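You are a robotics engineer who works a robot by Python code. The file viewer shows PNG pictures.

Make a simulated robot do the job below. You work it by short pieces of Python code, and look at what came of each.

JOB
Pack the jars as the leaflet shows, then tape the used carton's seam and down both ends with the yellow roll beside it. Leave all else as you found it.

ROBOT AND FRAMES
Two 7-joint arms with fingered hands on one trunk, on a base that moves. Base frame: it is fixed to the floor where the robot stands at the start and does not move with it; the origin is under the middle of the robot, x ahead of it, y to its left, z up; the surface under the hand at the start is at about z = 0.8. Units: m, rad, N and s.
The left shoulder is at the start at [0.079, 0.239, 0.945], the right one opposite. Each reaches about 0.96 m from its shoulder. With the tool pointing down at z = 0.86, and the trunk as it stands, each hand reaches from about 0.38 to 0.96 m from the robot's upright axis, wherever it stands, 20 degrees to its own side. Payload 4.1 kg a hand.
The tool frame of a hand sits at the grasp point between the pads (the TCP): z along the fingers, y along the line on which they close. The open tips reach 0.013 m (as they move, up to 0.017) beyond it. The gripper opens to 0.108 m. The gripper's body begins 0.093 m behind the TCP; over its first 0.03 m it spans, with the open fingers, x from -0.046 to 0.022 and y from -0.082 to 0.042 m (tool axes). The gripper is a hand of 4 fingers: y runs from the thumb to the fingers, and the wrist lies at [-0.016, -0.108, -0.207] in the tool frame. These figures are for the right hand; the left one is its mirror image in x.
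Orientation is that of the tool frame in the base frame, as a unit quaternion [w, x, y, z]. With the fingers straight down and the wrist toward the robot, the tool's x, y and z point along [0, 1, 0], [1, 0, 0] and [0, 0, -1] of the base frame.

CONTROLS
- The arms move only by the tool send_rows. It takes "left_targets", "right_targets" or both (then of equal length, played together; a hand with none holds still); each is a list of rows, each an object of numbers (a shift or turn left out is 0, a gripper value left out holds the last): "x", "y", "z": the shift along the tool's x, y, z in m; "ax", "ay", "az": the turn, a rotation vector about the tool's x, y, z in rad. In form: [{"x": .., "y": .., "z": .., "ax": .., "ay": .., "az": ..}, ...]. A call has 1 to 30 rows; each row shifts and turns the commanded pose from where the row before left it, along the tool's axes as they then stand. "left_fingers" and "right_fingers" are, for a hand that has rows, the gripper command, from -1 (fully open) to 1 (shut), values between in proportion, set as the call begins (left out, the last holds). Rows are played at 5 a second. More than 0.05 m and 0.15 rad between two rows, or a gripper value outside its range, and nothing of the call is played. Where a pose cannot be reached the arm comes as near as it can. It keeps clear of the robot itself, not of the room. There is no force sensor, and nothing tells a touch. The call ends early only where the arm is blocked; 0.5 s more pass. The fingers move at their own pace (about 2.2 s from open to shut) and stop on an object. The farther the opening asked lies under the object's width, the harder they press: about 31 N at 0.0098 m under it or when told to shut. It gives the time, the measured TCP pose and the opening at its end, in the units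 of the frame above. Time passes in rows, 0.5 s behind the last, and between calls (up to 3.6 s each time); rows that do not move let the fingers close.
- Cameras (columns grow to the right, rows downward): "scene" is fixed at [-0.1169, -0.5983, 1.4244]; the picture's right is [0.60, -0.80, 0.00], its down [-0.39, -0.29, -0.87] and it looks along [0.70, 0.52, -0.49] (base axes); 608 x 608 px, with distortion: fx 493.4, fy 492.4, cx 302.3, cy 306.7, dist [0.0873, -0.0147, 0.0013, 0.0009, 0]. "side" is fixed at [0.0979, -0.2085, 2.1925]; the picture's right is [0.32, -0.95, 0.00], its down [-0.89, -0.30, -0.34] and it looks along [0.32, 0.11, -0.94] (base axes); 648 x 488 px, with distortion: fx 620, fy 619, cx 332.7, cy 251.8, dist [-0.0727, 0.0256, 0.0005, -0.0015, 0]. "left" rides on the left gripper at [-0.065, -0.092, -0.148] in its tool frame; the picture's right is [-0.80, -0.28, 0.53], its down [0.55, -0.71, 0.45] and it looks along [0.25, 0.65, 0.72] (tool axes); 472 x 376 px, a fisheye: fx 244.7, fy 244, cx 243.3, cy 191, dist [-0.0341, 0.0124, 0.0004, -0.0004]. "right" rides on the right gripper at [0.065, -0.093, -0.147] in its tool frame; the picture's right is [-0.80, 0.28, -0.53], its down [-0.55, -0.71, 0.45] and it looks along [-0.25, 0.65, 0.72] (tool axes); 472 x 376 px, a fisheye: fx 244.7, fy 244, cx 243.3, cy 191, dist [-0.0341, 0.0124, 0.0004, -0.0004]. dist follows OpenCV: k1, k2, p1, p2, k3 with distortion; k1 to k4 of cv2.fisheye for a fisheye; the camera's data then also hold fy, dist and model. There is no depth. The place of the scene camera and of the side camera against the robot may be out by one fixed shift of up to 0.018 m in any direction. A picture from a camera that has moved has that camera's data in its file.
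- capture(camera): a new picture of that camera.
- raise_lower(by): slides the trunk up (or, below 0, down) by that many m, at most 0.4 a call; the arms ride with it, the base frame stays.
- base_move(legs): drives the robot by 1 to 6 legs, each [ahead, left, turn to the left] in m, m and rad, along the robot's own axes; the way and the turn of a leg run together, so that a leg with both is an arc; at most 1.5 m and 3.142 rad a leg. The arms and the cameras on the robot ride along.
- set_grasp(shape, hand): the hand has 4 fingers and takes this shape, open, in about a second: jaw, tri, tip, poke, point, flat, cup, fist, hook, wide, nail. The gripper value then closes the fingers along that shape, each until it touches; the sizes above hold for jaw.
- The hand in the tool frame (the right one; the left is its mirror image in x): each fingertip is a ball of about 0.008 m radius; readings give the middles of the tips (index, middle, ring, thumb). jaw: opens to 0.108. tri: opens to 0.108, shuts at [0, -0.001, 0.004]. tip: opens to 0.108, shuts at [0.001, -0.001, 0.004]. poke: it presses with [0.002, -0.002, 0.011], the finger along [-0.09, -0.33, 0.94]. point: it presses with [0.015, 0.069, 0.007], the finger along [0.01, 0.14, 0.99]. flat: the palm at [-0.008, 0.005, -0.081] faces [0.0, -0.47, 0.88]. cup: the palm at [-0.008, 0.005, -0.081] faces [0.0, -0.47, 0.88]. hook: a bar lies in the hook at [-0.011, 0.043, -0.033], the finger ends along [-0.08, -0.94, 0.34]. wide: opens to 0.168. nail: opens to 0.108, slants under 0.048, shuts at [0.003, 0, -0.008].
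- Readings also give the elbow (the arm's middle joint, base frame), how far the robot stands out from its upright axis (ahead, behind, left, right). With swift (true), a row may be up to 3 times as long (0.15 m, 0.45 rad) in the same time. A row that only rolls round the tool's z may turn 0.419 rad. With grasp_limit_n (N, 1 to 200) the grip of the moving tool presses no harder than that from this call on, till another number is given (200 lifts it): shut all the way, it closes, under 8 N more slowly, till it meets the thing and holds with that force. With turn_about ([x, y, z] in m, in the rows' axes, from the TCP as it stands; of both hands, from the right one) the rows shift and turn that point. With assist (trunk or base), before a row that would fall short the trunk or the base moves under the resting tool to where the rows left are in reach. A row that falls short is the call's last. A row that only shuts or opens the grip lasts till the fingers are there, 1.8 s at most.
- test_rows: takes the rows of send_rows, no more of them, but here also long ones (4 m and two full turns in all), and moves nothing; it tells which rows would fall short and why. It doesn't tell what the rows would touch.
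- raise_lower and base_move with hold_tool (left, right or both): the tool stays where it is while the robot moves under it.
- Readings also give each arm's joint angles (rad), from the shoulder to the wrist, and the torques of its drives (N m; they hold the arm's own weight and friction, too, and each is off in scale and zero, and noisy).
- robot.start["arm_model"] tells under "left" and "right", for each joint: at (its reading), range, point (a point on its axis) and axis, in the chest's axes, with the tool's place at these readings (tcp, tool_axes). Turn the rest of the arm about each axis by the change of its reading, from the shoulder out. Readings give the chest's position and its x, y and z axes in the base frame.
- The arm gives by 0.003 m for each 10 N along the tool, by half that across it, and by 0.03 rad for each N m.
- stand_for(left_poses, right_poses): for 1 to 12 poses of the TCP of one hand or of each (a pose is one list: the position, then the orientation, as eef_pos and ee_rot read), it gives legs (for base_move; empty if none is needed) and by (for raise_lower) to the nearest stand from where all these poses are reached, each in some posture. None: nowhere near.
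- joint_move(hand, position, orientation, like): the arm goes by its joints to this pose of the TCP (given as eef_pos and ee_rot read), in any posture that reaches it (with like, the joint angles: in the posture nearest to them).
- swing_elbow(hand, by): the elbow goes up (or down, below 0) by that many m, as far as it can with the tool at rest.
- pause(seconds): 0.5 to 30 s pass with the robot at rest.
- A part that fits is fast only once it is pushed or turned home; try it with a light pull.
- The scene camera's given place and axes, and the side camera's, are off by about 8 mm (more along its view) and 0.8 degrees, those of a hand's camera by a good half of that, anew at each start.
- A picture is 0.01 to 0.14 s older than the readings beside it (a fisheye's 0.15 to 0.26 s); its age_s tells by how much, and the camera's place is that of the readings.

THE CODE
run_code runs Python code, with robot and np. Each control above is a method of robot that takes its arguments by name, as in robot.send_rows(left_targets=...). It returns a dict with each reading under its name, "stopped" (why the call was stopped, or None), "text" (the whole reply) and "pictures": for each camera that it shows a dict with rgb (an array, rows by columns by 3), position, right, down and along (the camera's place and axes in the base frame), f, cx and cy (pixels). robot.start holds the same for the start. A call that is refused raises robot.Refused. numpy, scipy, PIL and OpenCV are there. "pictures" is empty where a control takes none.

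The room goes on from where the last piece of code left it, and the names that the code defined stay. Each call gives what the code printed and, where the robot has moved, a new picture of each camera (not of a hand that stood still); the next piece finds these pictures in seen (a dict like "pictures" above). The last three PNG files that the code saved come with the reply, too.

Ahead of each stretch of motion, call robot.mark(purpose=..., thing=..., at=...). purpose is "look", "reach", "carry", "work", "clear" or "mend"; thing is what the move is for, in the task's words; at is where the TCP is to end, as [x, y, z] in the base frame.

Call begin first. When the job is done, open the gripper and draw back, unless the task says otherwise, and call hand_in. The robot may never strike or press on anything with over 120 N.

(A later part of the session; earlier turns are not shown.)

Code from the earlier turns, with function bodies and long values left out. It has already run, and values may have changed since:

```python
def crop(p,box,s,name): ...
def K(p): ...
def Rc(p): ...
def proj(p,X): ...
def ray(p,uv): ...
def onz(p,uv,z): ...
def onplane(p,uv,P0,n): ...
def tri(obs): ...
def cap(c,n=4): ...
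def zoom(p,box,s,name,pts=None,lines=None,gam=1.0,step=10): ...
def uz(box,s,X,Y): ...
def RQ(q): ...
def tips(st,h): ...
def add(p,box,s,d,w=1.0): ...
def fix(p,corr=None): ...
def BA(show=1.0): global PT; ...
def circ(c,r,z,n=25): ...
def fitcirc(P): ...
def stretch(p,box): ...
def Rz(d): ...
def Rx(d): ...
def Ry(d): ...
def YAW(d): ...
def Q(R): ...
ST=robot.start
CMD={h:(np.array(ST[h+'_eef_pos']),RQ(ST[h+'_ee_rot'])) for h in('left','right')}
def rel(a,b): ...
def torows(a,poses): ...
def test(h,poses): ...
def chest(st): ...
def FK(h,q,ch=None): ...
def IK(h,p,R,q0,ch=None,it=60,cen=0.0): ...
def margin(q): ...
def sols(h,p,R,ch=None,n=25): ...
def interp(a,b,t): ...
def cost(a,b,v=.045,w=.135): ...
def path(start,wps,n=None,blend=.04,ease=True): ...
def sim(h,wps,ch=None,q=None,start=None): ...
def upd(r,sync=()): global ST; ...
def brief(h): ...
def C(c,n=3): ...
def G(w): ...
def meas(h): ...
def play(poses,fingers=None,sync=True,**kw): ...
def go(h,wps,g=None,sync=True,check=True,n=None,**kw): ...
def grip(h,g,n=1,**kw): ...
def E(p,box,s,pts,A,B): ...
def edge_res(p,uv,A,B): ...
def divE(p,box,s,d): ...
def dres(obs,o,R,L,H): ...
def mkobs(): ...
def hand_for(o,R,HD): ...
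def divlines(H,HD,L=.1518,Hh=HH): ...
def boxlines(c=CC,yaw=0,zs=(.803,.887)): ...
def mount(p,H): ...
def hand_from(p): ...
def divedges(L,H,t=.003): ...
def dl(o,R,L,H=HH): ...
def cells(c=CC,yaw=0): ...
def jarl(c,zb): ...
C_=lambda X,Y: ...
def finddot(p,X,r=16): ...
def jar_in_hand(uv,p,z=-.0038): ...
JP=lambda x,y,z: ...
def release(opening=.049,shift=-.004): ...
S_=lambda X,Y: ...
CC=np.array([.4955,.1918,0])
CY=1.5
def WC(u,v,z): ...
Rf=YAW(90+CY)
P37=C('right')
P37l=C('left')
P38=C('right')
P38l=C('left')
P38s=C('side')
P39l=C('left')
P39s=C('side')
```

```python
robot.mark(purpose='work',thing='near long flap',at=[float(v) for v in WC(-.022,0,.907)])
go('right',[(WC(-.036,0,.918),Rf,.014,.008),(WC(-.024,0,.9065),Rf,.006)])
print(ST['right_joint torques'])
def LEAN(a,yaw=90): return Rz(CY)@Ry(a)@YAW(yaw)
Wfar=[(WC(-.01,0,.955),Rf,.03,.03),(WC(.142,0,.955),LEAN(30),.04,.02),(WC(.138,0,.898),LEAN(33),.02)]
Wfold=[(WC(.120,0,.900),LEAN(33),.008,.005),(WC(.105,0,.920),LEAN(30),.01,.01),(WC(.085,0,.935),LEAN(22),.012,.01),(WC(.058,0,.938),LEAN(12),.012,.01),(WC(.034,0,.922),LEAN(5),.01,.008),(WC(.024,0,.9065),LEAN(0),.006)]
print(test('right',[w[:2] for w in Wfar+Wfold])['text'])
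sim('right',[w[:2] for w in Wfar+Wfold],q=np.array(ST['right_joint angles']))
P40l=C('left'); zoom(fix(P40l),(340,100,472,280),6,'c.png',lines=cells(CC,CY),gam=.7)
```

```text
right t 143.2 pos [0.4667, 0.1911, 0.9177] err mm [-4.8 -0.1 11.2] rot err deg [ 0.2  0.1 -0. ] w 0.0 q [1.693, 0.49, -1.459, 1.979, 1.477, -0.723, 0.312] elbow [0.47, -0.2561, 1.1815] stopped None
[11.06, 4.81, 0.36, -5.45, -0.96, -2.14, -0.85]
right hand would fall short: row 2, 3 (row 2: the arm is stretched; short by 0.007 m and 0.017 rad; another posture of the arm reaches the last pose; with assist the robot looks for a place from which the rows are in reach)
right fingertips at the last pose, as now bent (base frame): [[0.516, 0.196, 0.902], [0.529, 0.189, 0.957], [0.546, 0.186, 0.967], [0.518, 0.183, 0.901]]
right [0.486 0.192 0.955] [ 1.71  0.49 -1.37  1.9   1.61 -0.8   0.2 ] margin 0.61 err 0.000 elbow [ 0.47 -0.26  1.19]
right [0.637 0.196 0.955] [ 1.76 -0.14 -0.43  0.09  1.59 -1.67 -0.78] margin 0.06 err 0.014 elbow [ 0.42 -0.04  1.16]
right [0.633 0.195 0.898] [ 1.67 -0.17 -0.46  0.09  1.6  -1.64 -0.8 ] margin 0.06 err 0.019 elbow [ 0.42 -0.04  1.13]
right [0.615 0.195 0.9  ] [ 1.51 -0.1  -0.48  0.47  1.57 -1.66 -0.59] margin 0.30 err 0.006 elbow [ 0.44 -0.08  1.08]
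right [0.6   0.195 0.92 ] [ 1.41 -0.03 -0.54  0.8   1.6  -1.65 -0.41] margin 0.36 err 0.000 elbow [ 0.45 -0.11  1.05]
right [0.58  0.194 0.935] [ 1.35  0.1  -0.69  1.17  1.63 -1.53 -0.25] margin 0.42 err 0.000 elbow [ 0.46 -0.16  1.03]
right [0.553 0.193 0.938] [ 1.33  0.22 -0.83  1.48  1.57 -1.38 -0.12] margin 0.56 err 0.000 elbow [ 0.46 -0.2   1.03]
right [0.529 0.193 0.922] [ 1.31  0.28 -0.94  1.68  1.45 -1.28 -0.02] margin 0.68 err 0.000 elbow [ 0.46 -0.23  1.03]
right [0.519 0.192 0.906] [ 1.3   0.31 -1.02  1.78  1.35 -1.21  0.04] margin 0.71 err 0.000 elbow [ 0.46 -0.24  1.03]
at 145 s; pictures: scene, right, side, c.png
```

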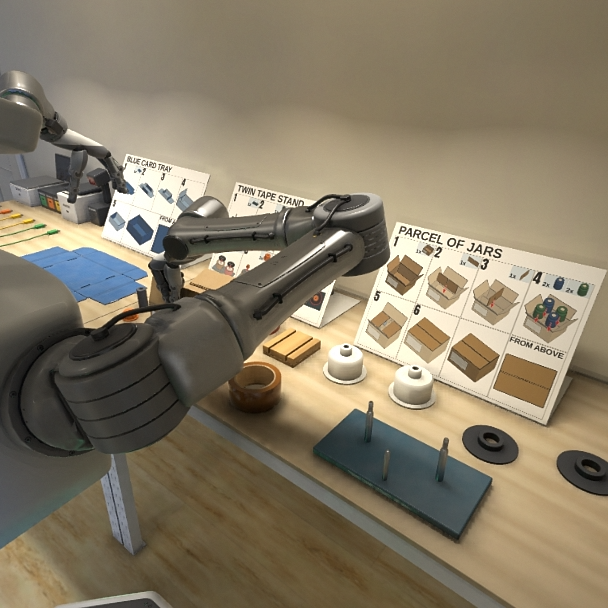

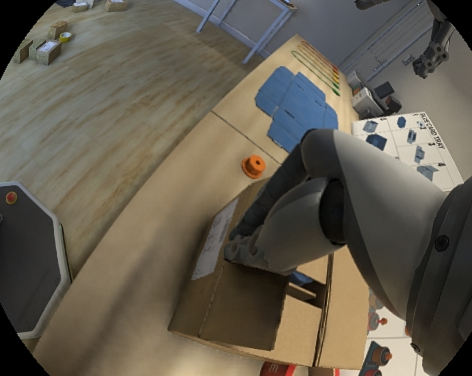

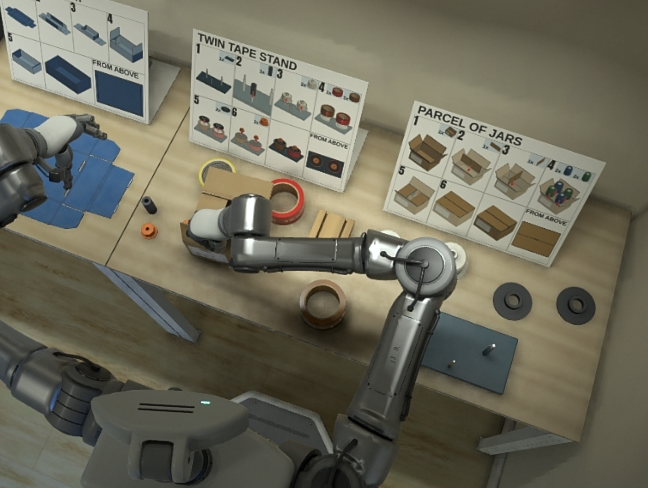

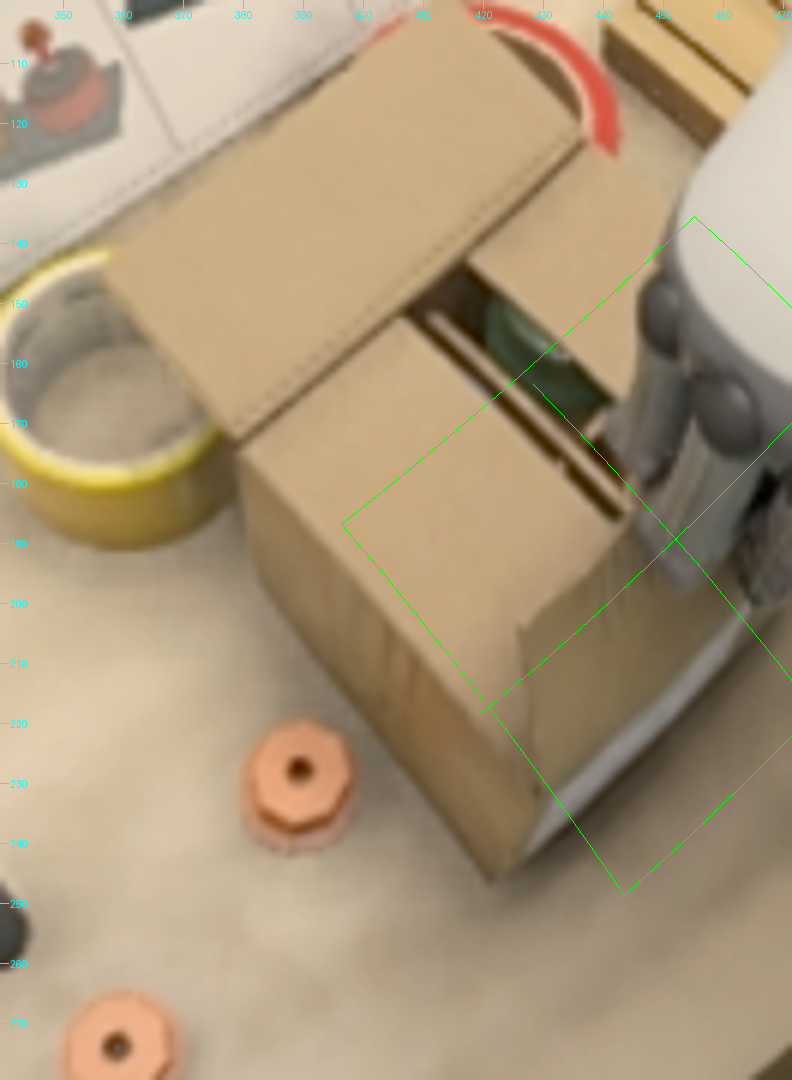

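```python
P40=C('right'); zoom(fix(P40),(150,140,380,376),5,'a.png',gam=.6)
robot.mark(purpose='mend',thing='near long flap',at=[.45,.191,.975])
p,R=CMD['right']
go('right',[(p+[-.005,0,.02],R,.01,.005),(p+[-.025,0,.068],R,.02)],sync=False)
P41=C('right'); P41l=C('left'); P41s=C('side'); P41c=C('scene')
zoom(fix(P41),(150,140,380,376),5,'b.png',gam=.6)
zoom(fix(P41l),(340,80,472,280),6,'c.png',gam=.7)
```

```text
right t 150.0 pos [0.4465, 0.191, 0.9761] err mm [-0.  -0.2  1.6] rot err deg [-0.   0.1  0.1] w 0.0 q [1.794, 0.532, -1.379, 2.037, 1.581, -0.775, 0.351] elbow [0.4601, -0.2595, 1.2224] stopped None
at 150 s; pictures: scene, right, side, a.png, b.png, c.png
```

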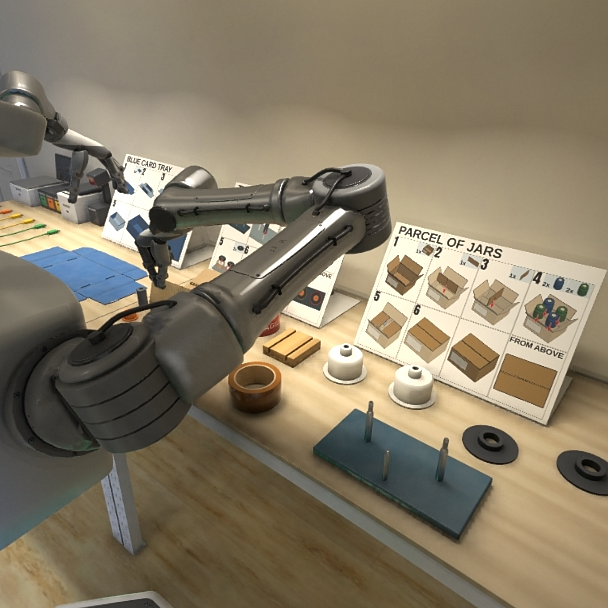

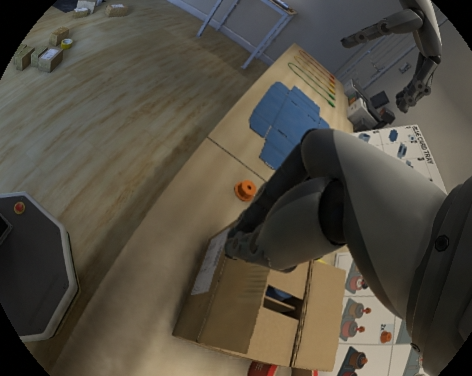

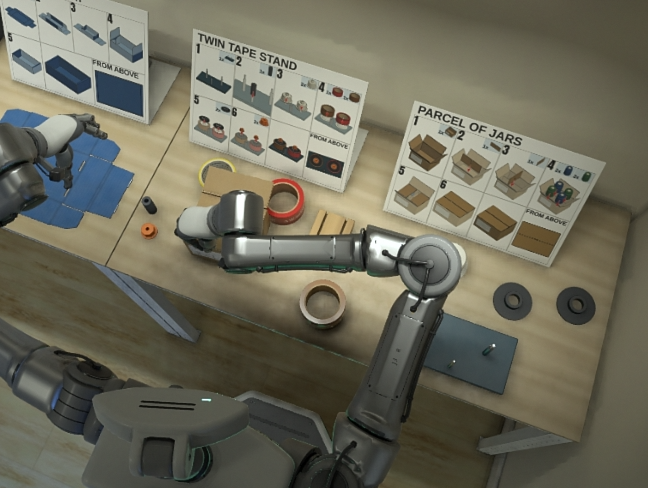

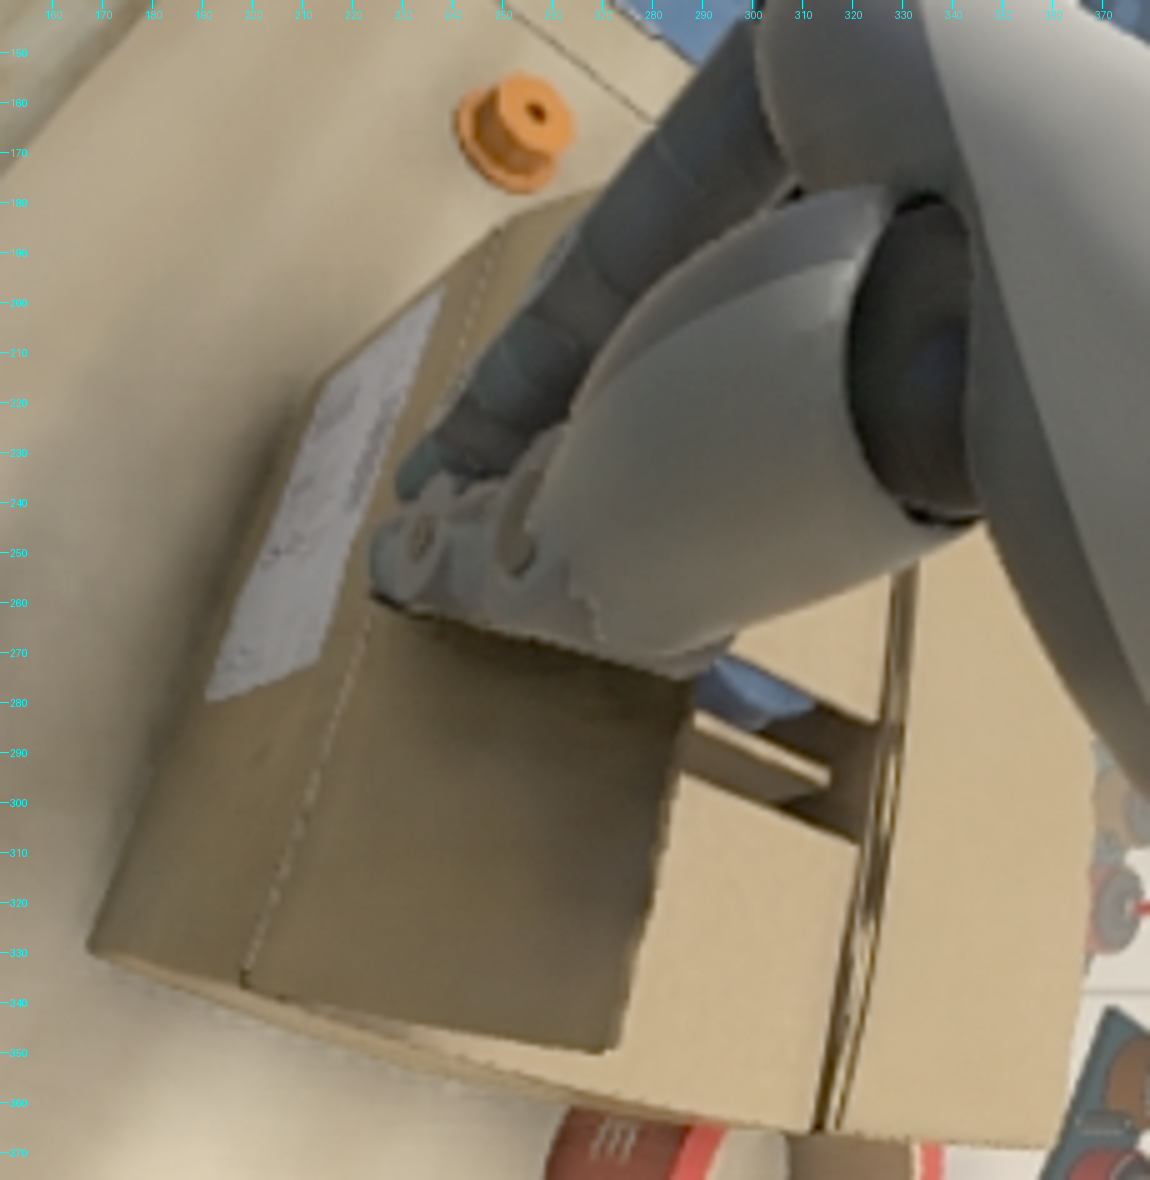

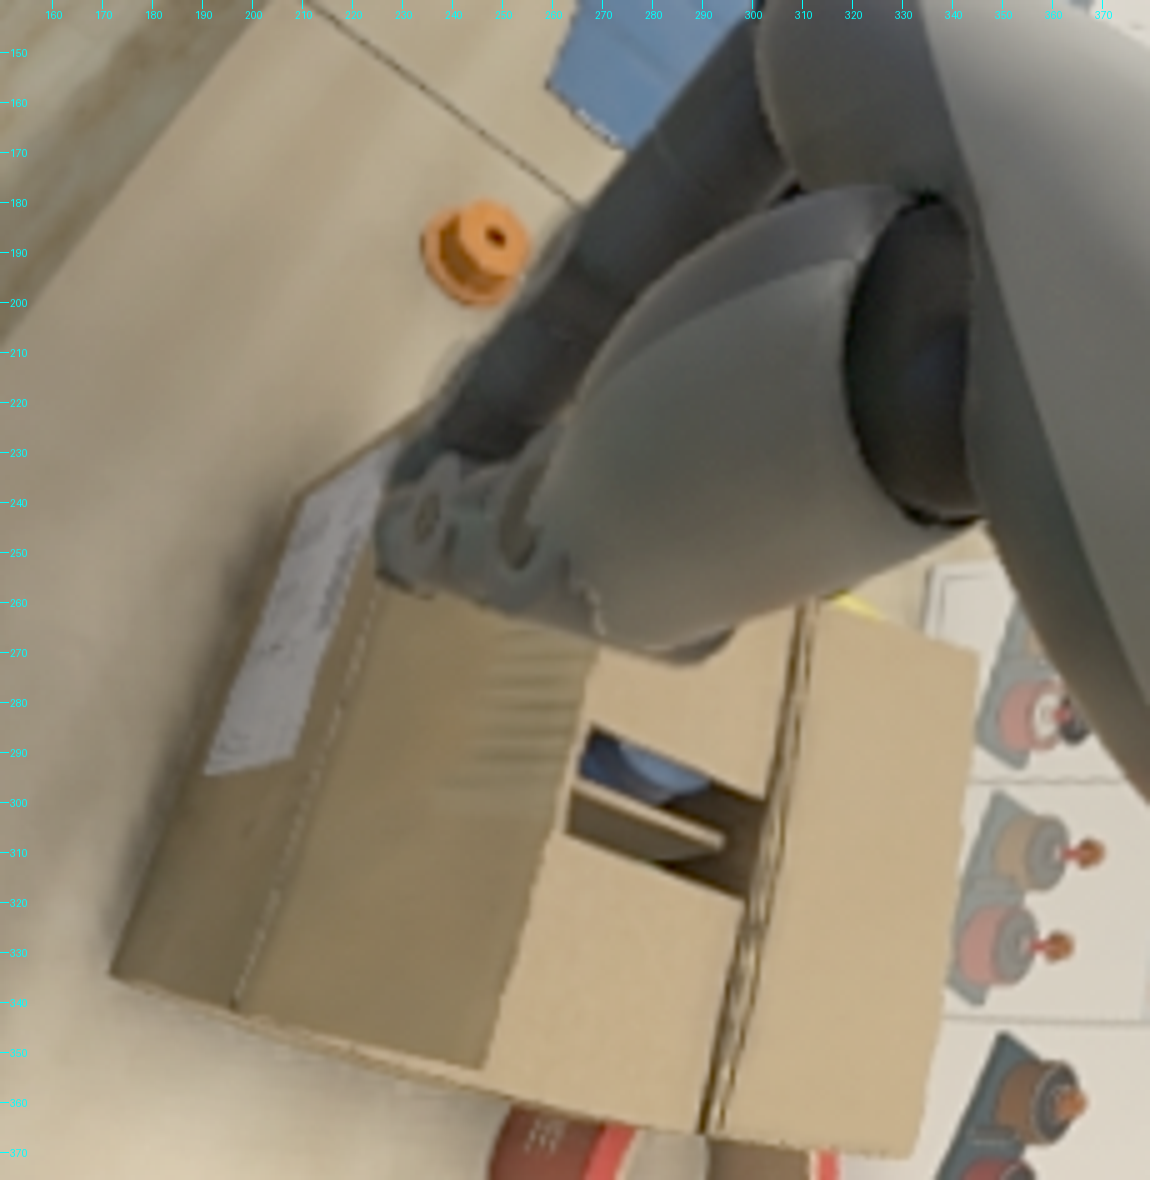

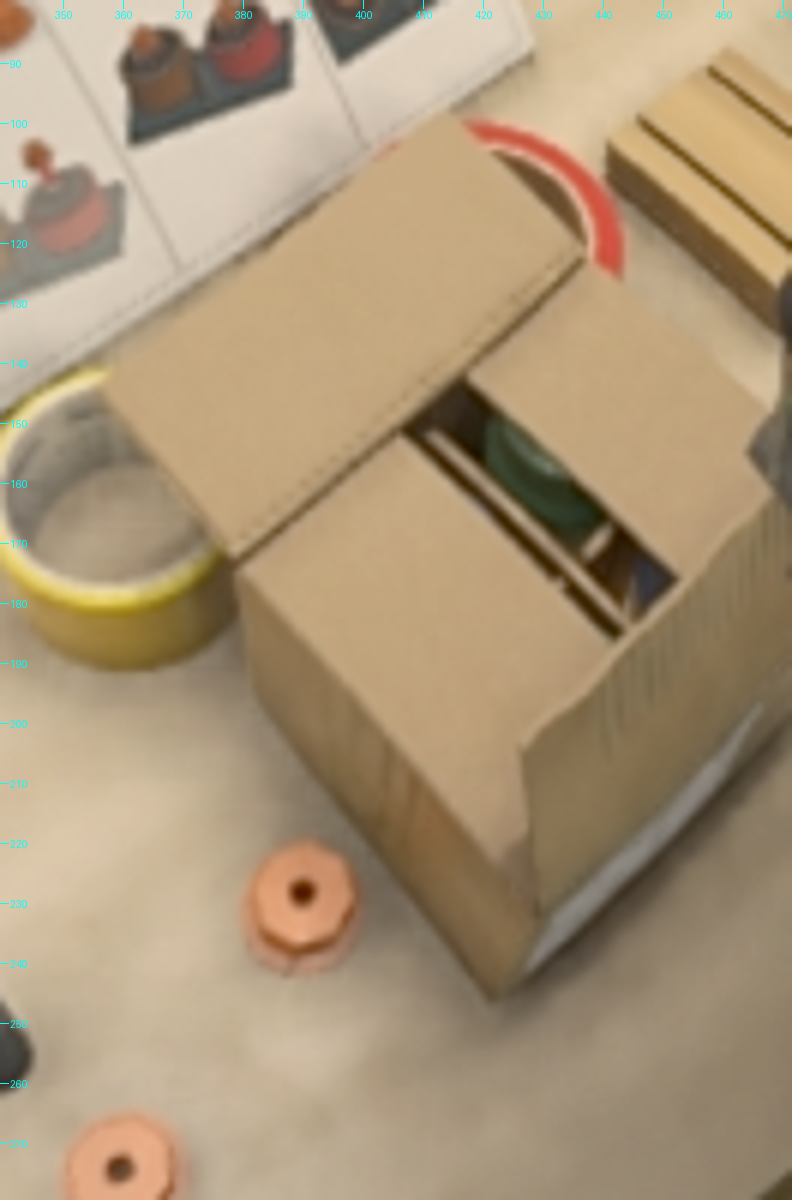

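```python
ql=fix(P41l); qr=fix(P41)
L_=lambda X,Y:(ql,uz((340,80),6,X,Y)); R_=lambda X,Y:(qr,uz((150,140),5,X,Y))
print('bNL',onz(*L_(497,1003),.801),onz(*R_(298,495),.801),'bFL',onz(*L_(255,695),.801),'bNR',onz(*R_(110,972),.801))
print('FfL',*tri([L_(100,385),R_(977,655)])); print('FfR',*tri([L_(450,113),R_(912,1155)])); print('tFR',*tri([L_(590,255),R_(703,1133)]))
print('hinge NL',onz(*L_(540,915),.891),'hinge NR',onz(*R_(232,1008),.891),'tFL',onz(*L_(240,565),.889))
for z in (.935,.945,.95): print(z,onz(*L_(522,748),z),onz(*R_(482,1070),z))
print(tri([(fix(P40),uz((150,140),5,610,1050)),R_(482,1070)]))
```

```text
bNL [0.4658 0.2711 0.801 ] [0.4694 0.274  0.801 ] bFL [0.5951 0.2782 0.801 ] bNR [0.4785 0.1168 0.801 ]
FfL [0.6517 0.282  0.9142] [array([-0.2, -0.6]), array([-0.6, -0.3])]
FfR [0.658  0.1283 0.9152] [array([-0.2, -1.1]), array([-1.3, -0.7])]
tFR [0.6006 0.1237 0.8953] [array([-0.2, -0.9]), array([-1.1, -0.6])]
hinge NL [0.4659 0.2726 0.891 ] hinge NR [0.4782 0.1158 0.891 ] tFL [0.5926 0.2795 0.889 ]
0.935 [0.4913 0.267  0.935 ] [0.5092 0.1186 0.935 ]
0.945 [0.4888 0.2707 0.945 ] [0.5027 0.1176 0.945 ]
0.95 [0.4876 0.2726 0.95  ] [0.4994 0.1172 0.95  ]
(array([0.4969, 0.1168, 0.9539]), [array([-0., -0.]), array([0., 0.])])
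at 150 s; pictures: none, as the robot has not moved
```

```python
CC=np.array([.536,.1975,0]); CY=3.4; Rf=YAW(90+CY)
def arcN(th,r,hz=.891):
    a=np.radians(th); return WC(-.064+r*np.sin(a)-.011*np.cos(a),.004,hz+r*np.cos(a)+.011*np.sin(a)+.0045)
robot.mark(purpose='work',thing='near long flap',at=[float(v) for v in arcN(90,.043)])
W=[(arcN(8,.055),Rf,.012,.005)]+[(arcN(t,.055-.012*(t-20)/70),Rf,.008,.004) for t in (20,32,44,56)]
go('right',W); print(ST['right_joint torques'])
P42=C('right'); P42l=C('left')
zoom(fix(P42),(150,140,380,376),5,'b.png',lines=boxlines(CC,CY,(.801,.891)),gam=.6)
zoom(fix(P42l),(340,80,472,280),6,'c.png',lines=boxlines(CC,CY,(.801,.891)),gam=.7)
```

```text
right t 152.9 pos [0.5041, 0.2004, 0.93] err mm [-2.   0.7 -1.9] rot err deg [0.1 0.2 0. ] w 0.0 q [1.7, 0.466, -1.407, 1.845, 1.642, -0.77, 0.099] elbow [0.468, -0.247, 1.1828] stopped None
[19.46, 5.2, 11.18, -1.24, -0.9, 1.01, 0.08]
at 154 s; pictures: scene, right, side, b.png, c.png
```

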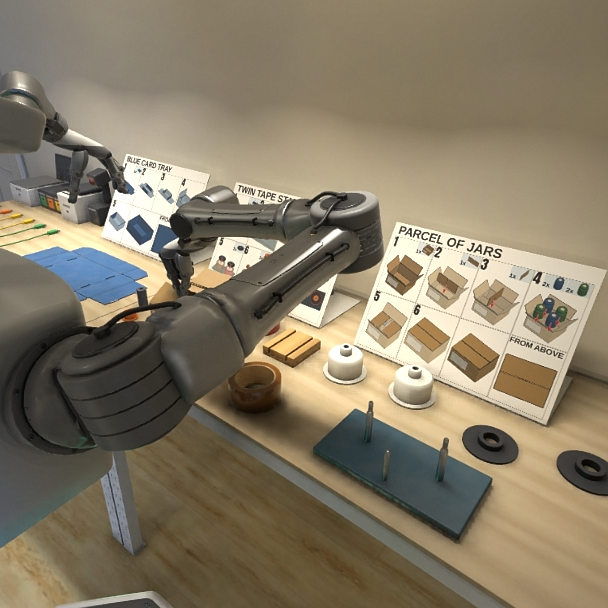

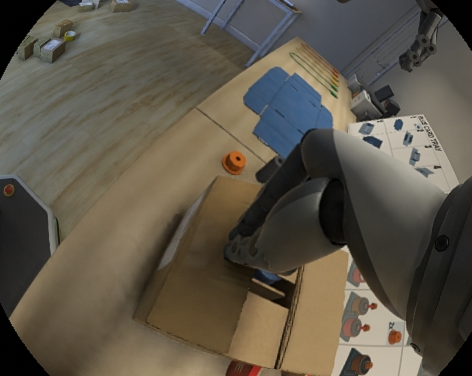

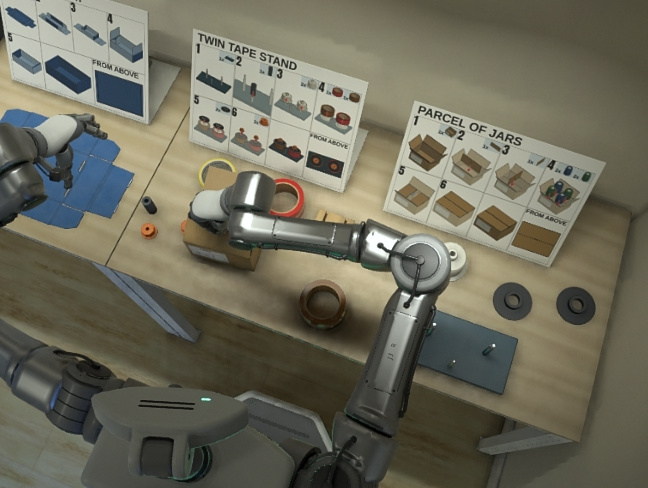

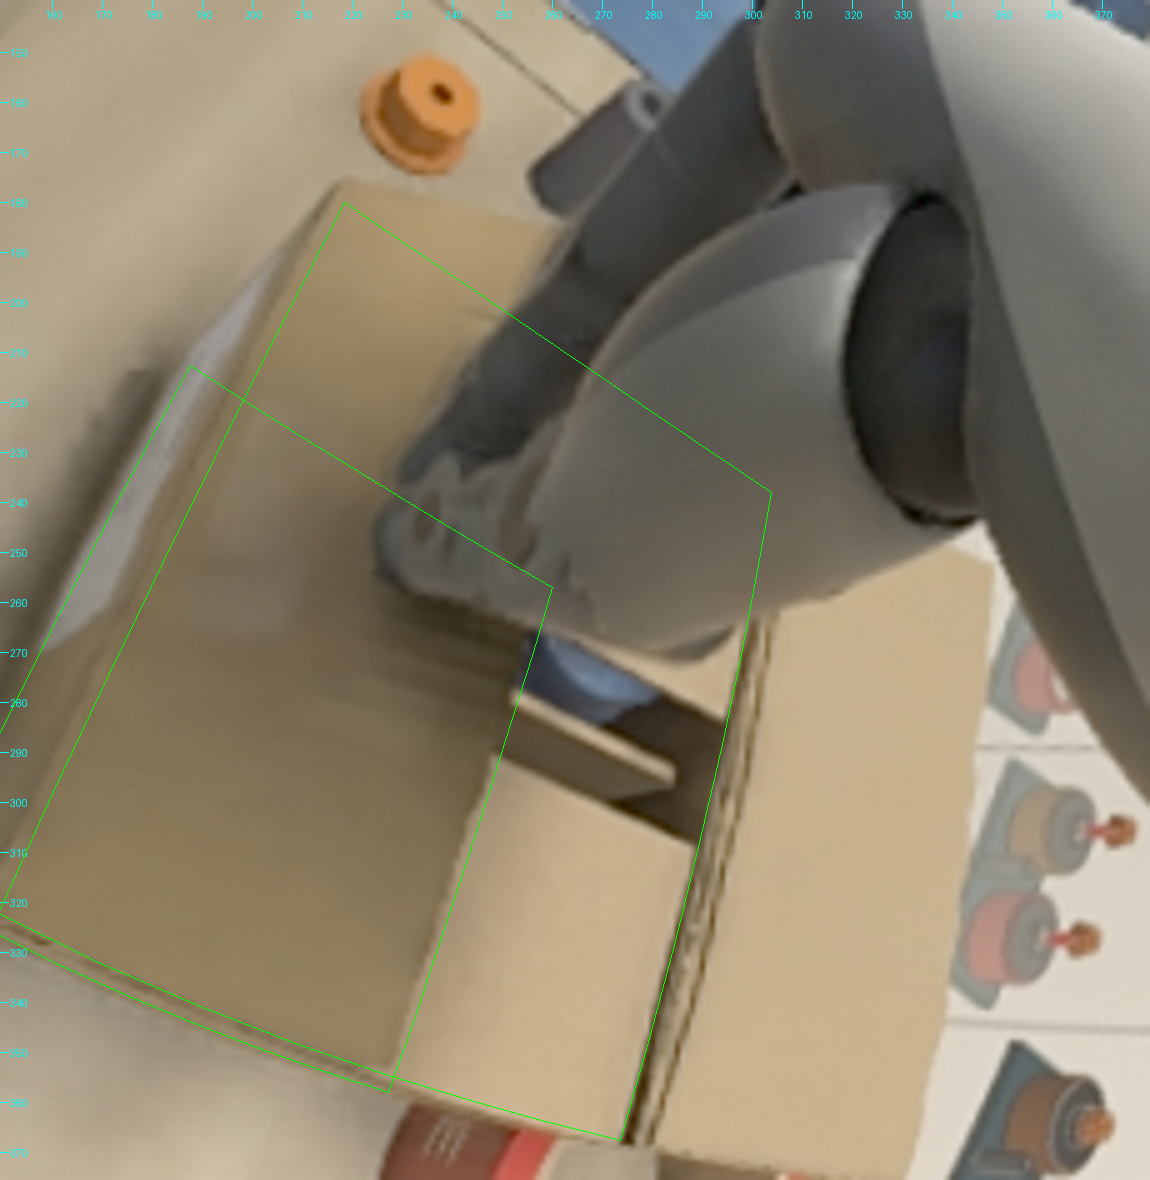

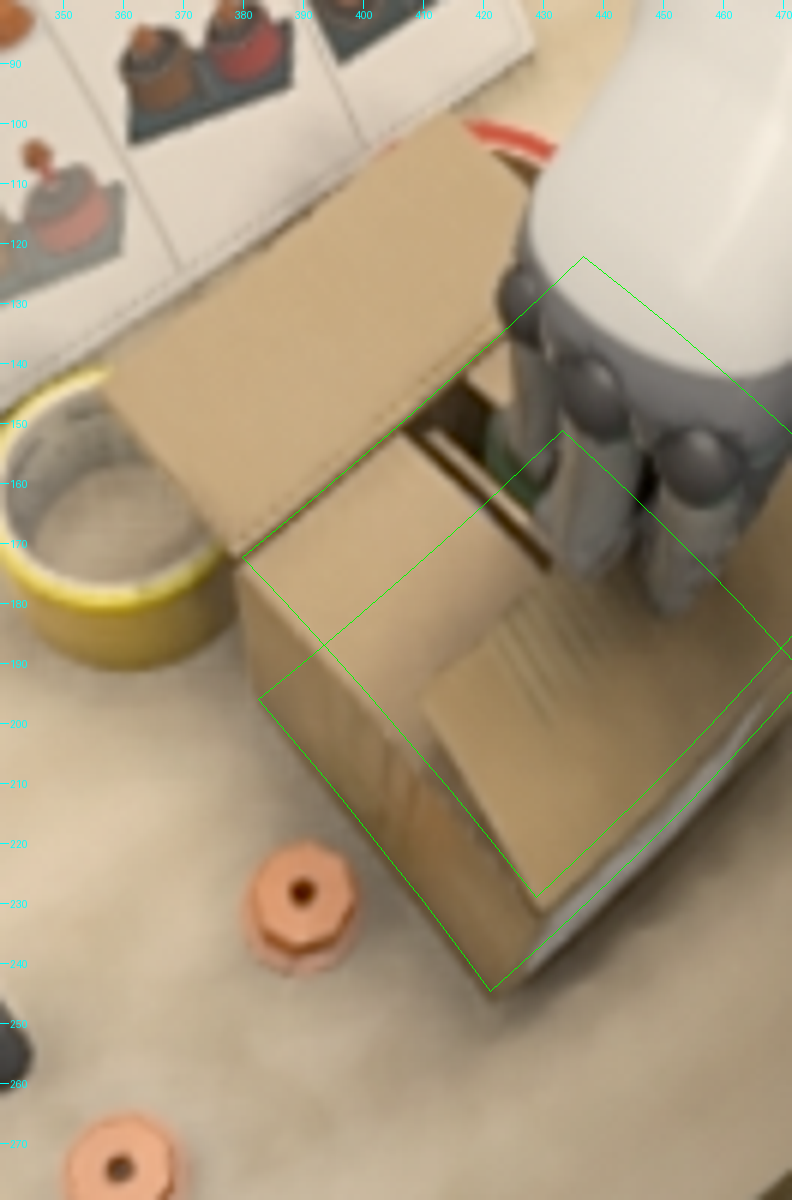

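```python
W=[(arcN(t,.055-.012*(t-20)/70)+[.001,0,.001],Rf,.007,.004) for t in (68,80)]+[(arcN(90,.043)+[.001,0,-.001],Rf,.005)]
go('right',W,sync=False); print(ST['right_joint torques'])
p,R=CMD['right']
robot.mark(purpose='mend',thing='carton',at=[float(p[0]-.055),float(p[1]-.006),float(p[2])])
go('right',[(p+[-.055,-.006,0],Rz(-3)@R,.008)],sync=False); print(ST['right_joint torques'])
P43=C('right'); P43l=C('left')
zoom(fix(P43),(110,130,380,376),4.5,'b.png',gam=.6)
zoom(fix(P43l),(340,80,472,280),6,'c.png',gam=.7)
```

```text
right t 157.6 pos [0.5146, 0.2013, 0.9086] err mm [-1.2  1.1  3.1] rot err deg [0.1 0.1 0. ] w 0.0 q [1.665, 0.445, -1.424, 1.806, 1.623, -0.757, 0.066] elbow [0.4719, -0.2437, 1.165] stopped None
[15.69, 3.42, 7.29, -1.75, -0.6, -0.05, -0.24]
right t 159.8 pos [0.4608, 0.195, 0.9024] err mm [ 0.   0.8 -3.1] rot err deg [0.2 0.1 0.2] w 0.0 q [1.677, 0.478, -1.48, 2.009, 1.384, -0.717, 0.4] elbow [0.4717, -0.2549, 1.1741] stopped None
[18.17, 4.87, 11.67, -0.91, -0.97, 1.04, 0.11]
at 161 s; pictures: scene, right, side, b.png, c.png
```

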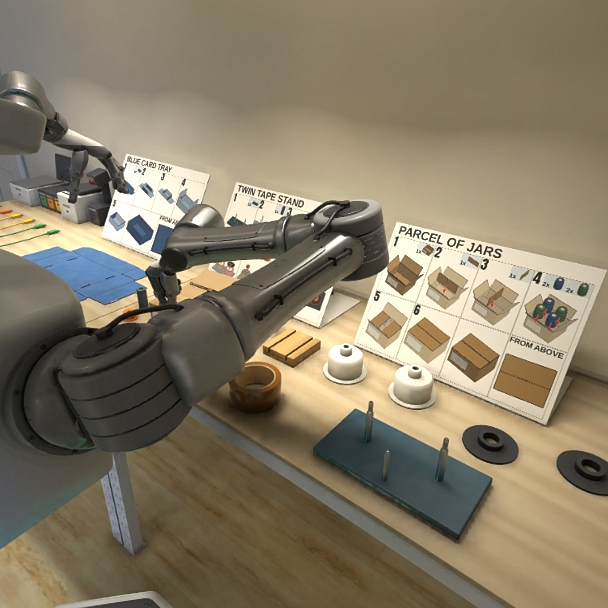

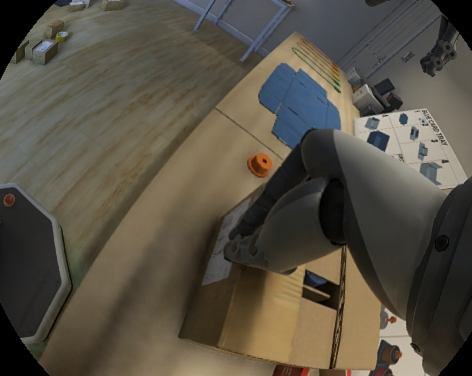

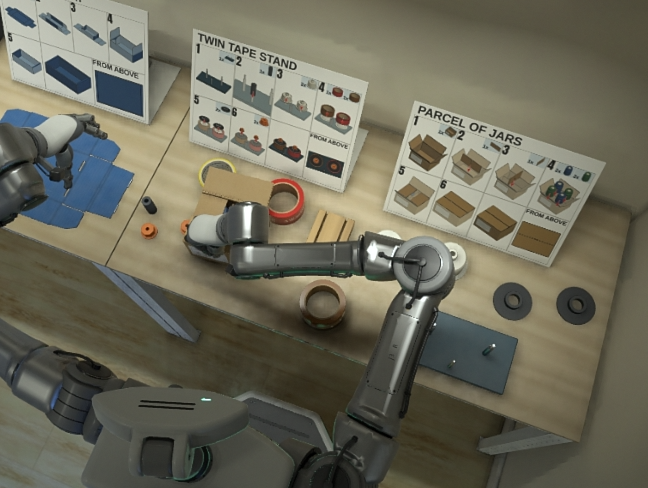

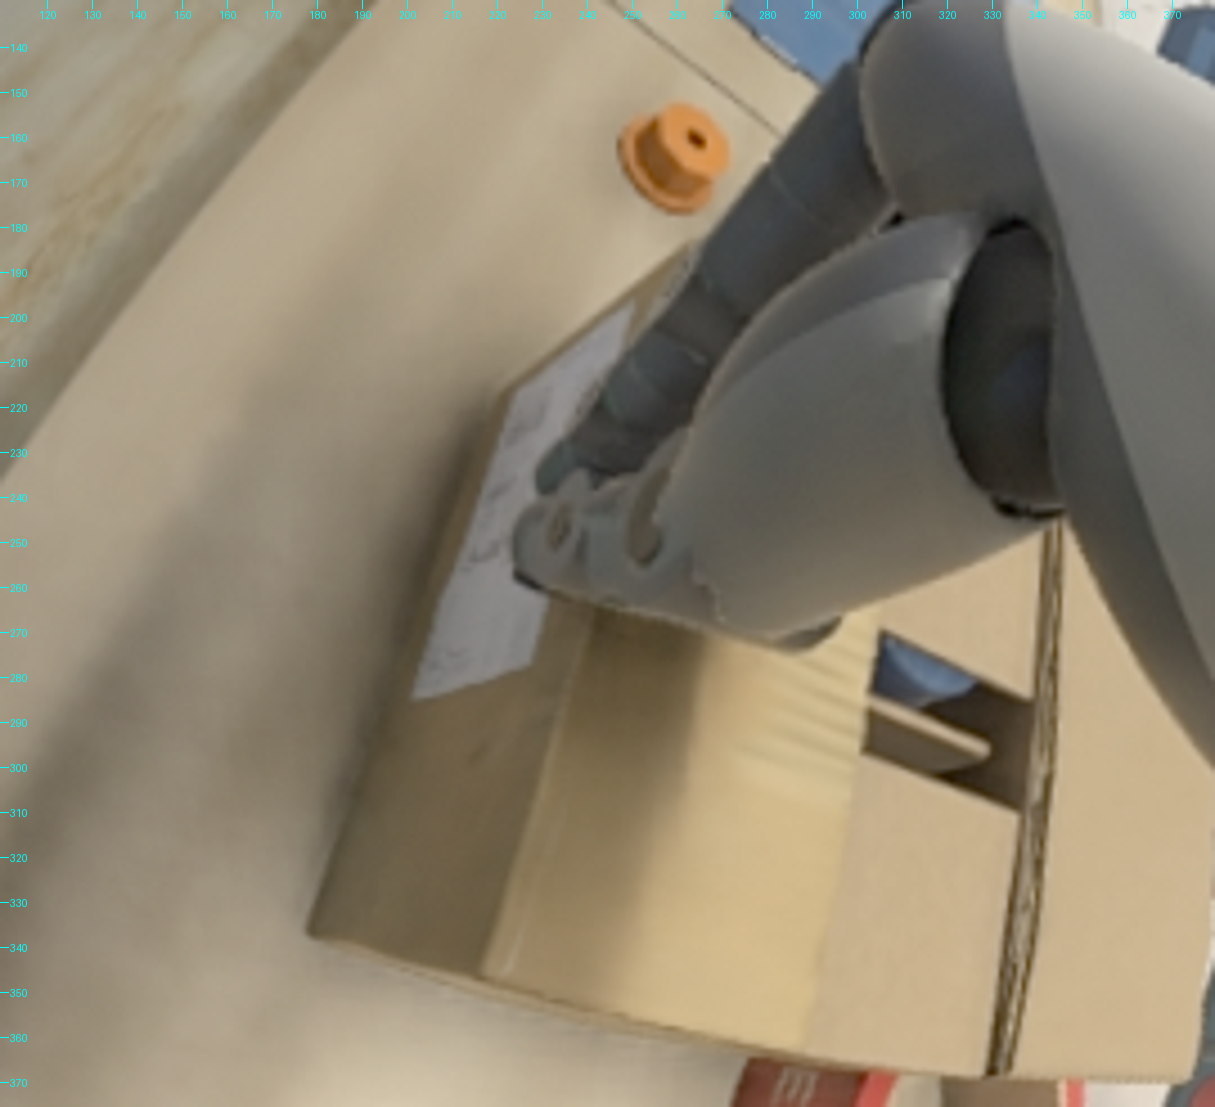

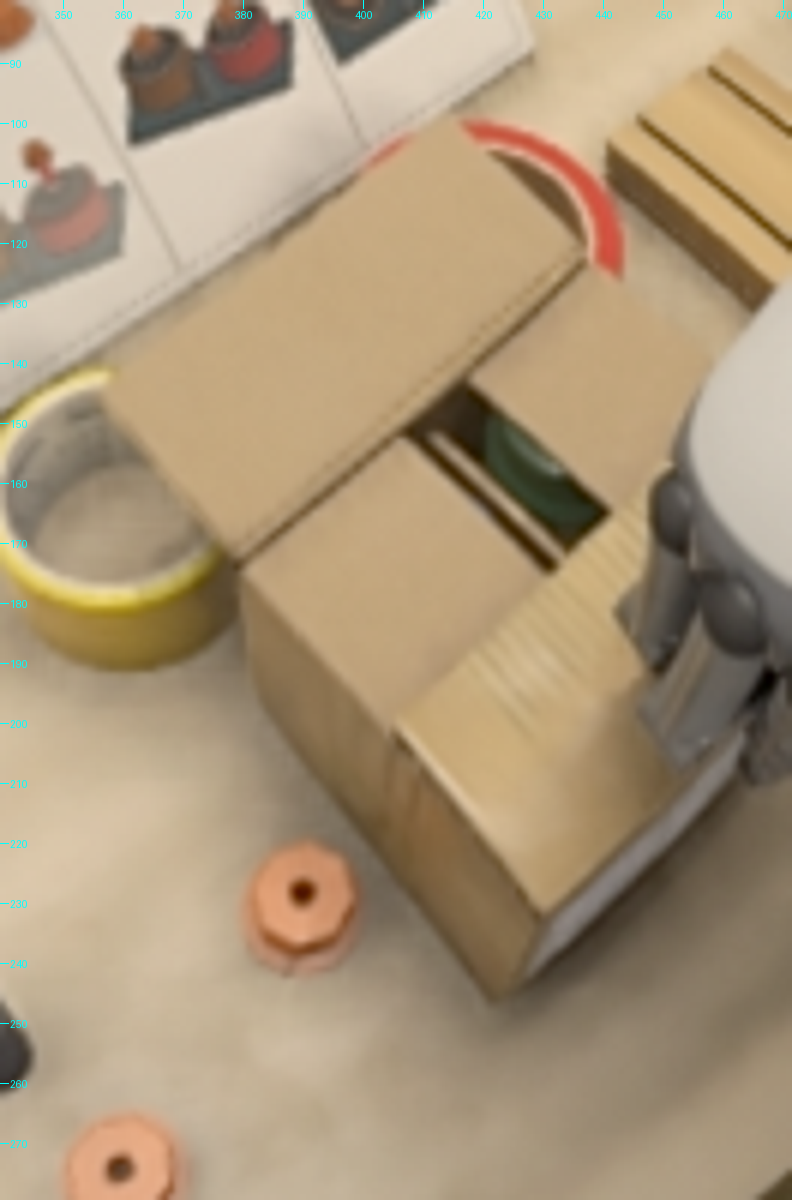

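```python
def TAPE(psi,cy=0):  # left tool: z along the roll's axis (+x), thumb outside at angle psi from the top (toward +y)
    y=np.array([0,-np.sin(np.radians(psi)),-np.cos(np.radians(psi))]); z=np.array([1.,0,0]); return Rz(cy)@np.array([np.cross(y,z),y,z]).T
def tapepose(c,psi,cy=0):
    R=TAPE(psi,cy); return (np.array(c)-R[:,1]*.042-R[:,2]*.008,R)
def chest_at(x,y,hd,dz): return (np.array([x,y,1.095+dz])+Rz(hd)@[.008,0,0],Rz(hd))
def run(h,poses,ch,q,verbose=False):
    a=FK(h,q,ch)[:2]; out=[]
    for w in poses:
        n=max(1,int(cost(a,(np.array(w[0],float),w[1]),.06,.25))+1); m=9;emax=0
        for k in range(1,n+1):
            p,R=interp(a,(np.array(w[0],float),w[1]),k/n)
            q,e=IK(h,p,R,q,ch,it=40,cen=0); m=min(m,margin(q)); emax=max(emax,e)
        q,e=IK(h,p,R,q,ch,it=40,cen=.02)
        a=(np.array(w[0],float),w[1]); out.append((m,emax,q.copy(),FK(h,q,ch)[2][3]))
        if verbose: print(h,np.round(w[0],3),q.round(2),'margin %.2f err %.3f'%(m,emax),'elbow',out[-1][3].round(2))
    return out
qL=np.array(ST['left_joint angles'])
X0=.481
def leftplan(psis=(45,25,25,10)):
    return [([.65,.19,.98],Ry(30)@YAW(0)),([.65,.19,.914],Ry(30)@YAW(0)),([.53,.19,.91],Ry(12)@YAW(0)),([.66,.32,.98],YAW(-90)),([.664,.321,.835],YAW(-90)),([.64,.33,1.0],YAW(-90)),
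      tapepose([.52,.37,.98],psis[0]),tapepose([X0,.3165,.853],psis[0]),tapepose([X0,.27,.941],psis[1]),tapepose([X0,.11,.941],psis[2]),tapepose([X0,.0635,.853],psis[3])]
for b in [(-.12,.08,20,0),(-.15,.1,0,0)]:
    print(b); run('left',leftplan(),chest_at(*b),qL,True)
```

```text
(-0.12, 0.08, 20, 0)
left [0.65 0.19 0.98] [ 1.8  -0.03 -1.24  0.45  1.57 -1.53  0.49] margin 0.17 err 0.055 elbow [0.27 0.28 1.16]
left [0.65  0.19  0.914] [ 1.72 -0.06 -1.3   0.45  1.57 -1.45  0.49] margin 0.34 err 0.052 elbow [0.27 0.28 1.13]
left [0.53 0.19 0.91] [ 1.62  0.43 -1.4   1.61  1.24 -1.28  1.23] margin 0.47 err 0.000 elbow [0.25 0.47 1.15]
left [0.66 0.32 0.98] [ 1.74  0.1  -0.62  0.14  1.58 -1.67 -1.46] margin 0.10 err 0.060 elbow [0.27 0.35 1.18]
left [0.664 0.321 0.835] [ 1.56  0.04 -0.7   0.14  1.59 -1.52 -1.57] margin 0.10 err 0.065 elbow [0.27 0.34 1.1 ]
left [0.64 0.33 1.  ] [ 1.76  0.13 -0.6   0.14  1.57 -1.72 -1.46] margin 0.10 err 0.055 elbow [0.27 0.35 1.19]
left [0.512 0.4   1.01 ] [ 2.95 -0.36 -0.18  0.05  2.84 -1.99 -2.98] margin 0.02 err 1.304 elbow [0.01 0.03 1.35]
left [0.473 0.346 0.883] [ 2.95  0.01 -0.09  0.05  2.84 -1.99 -2.98] margin 0.02 err 1.237 elbow [-0.01  0.13  1.45]
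left [0.473 0.288 0.979] [ 2.95 -0.11 -0.12  0.05  2.84 -1.99 -2.98] margin 0.02 err 1.199 elbow [-0.    0.09  1.43]
left [0.473 0.128 0.979] [ 2.95 -0.18  0.    0.05  2.84 -1.99 -2.98] margin 0.02 err 1.139 elbow [0.   0.08 1.41]
left [0.473 0.071 0.894] [ 2.95 -0.25 -0.06  0.05  2.84 -1.99 -2.98] margin 0.02 err 1.076 elbow [0.01 0.06 1.39]
(-0.15, 0.1, 0, 0)
left [0.65 0.19 0.98] [ 1.72  0.25 -1.27  0.37  1.57 -1.58  0.46] margin 0.19 err 0.002 elbow [0.32 0.26 1.17]
left [0.65  0.19  0.914] [ 1.6   0.31 -1.25  0.55  1.51 -1.51  0.56] margin 0.43 err 0.000 elbow [0.33 0.3  1.13]
left [0.53 0.19 0.91] [ 1.44  0.82 -1.3   1.84  1.17 -1.4   1.35] margin 0.55 err 0.000 elbow [0.29 0.5  1.13]
left [0.66 0.32 0.98] [ 1.6   0.47 -0.59  0.26  1.57 -1.73 -1.39] margin 0.22 err 0.014 elbow [0.33 0.37 1.17]
left [0.664 0.321 0.835] [ 1.41  0.41 -0.63  0.25  1.58 -1.57 -1.51] margin 0.22 err 0.018 elbow [0.33 0.37 1.09]
left [0.64 0.33 1.  ] [ 1.66  0.46 -0.58  0.14  1.55 -1.76 -1.45] margin 0.11 err 0.005 elbow [0.32 0.36 1.19]
left [0.512 0.4   1.01 ] [ 2.95  0.04 -0.19  0.05  2.84 -1.99 -2.98] margin 0.02 err 1.450 elbow [-0.03  0.12  1.46]
left [0.473 0.346 0.883] [ 2.95 -0.16  0.13  0.05  2.84 -1.99 -2.98] margin 0.02 err 1.364 elbow [-0.04  0.06  1.42]
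left [0.473 0.288 0.979] [ 2.95 -0.16  0.08  0.05  2.84 -1.99 -2.98] margin 0.02 err 1.272 elbow [-0.04  0.06  1.41]
left [0.473 0.128 0.979] [ 2.95 -0.38 -0.05  0.05  2.84 -1.99 -2.98] margin 0.02 err 1.241 elbow [-0.05  0.01  1.35]
left [0.473 0.071 0.894] [ 2.95 -0.36 -0.    0.05  2.84 -1.99 -2.98] margin 0.02 err 1.259 elbow [-0.04  0.01  1.36]
at 161 s; pictures: none, as the robot has not moved
```

```python
import inspect
ps=C('scene'); pd=C('side')
from PIL import Image
Image.fromarray(ps['rgb'].astype(np.uint8)).save('a.png'); Image.fromarray(pd['rgb'].astype(np.uint8)).save('b.png')
```

```text
at 164 s; pictures: a.png, b.png
```

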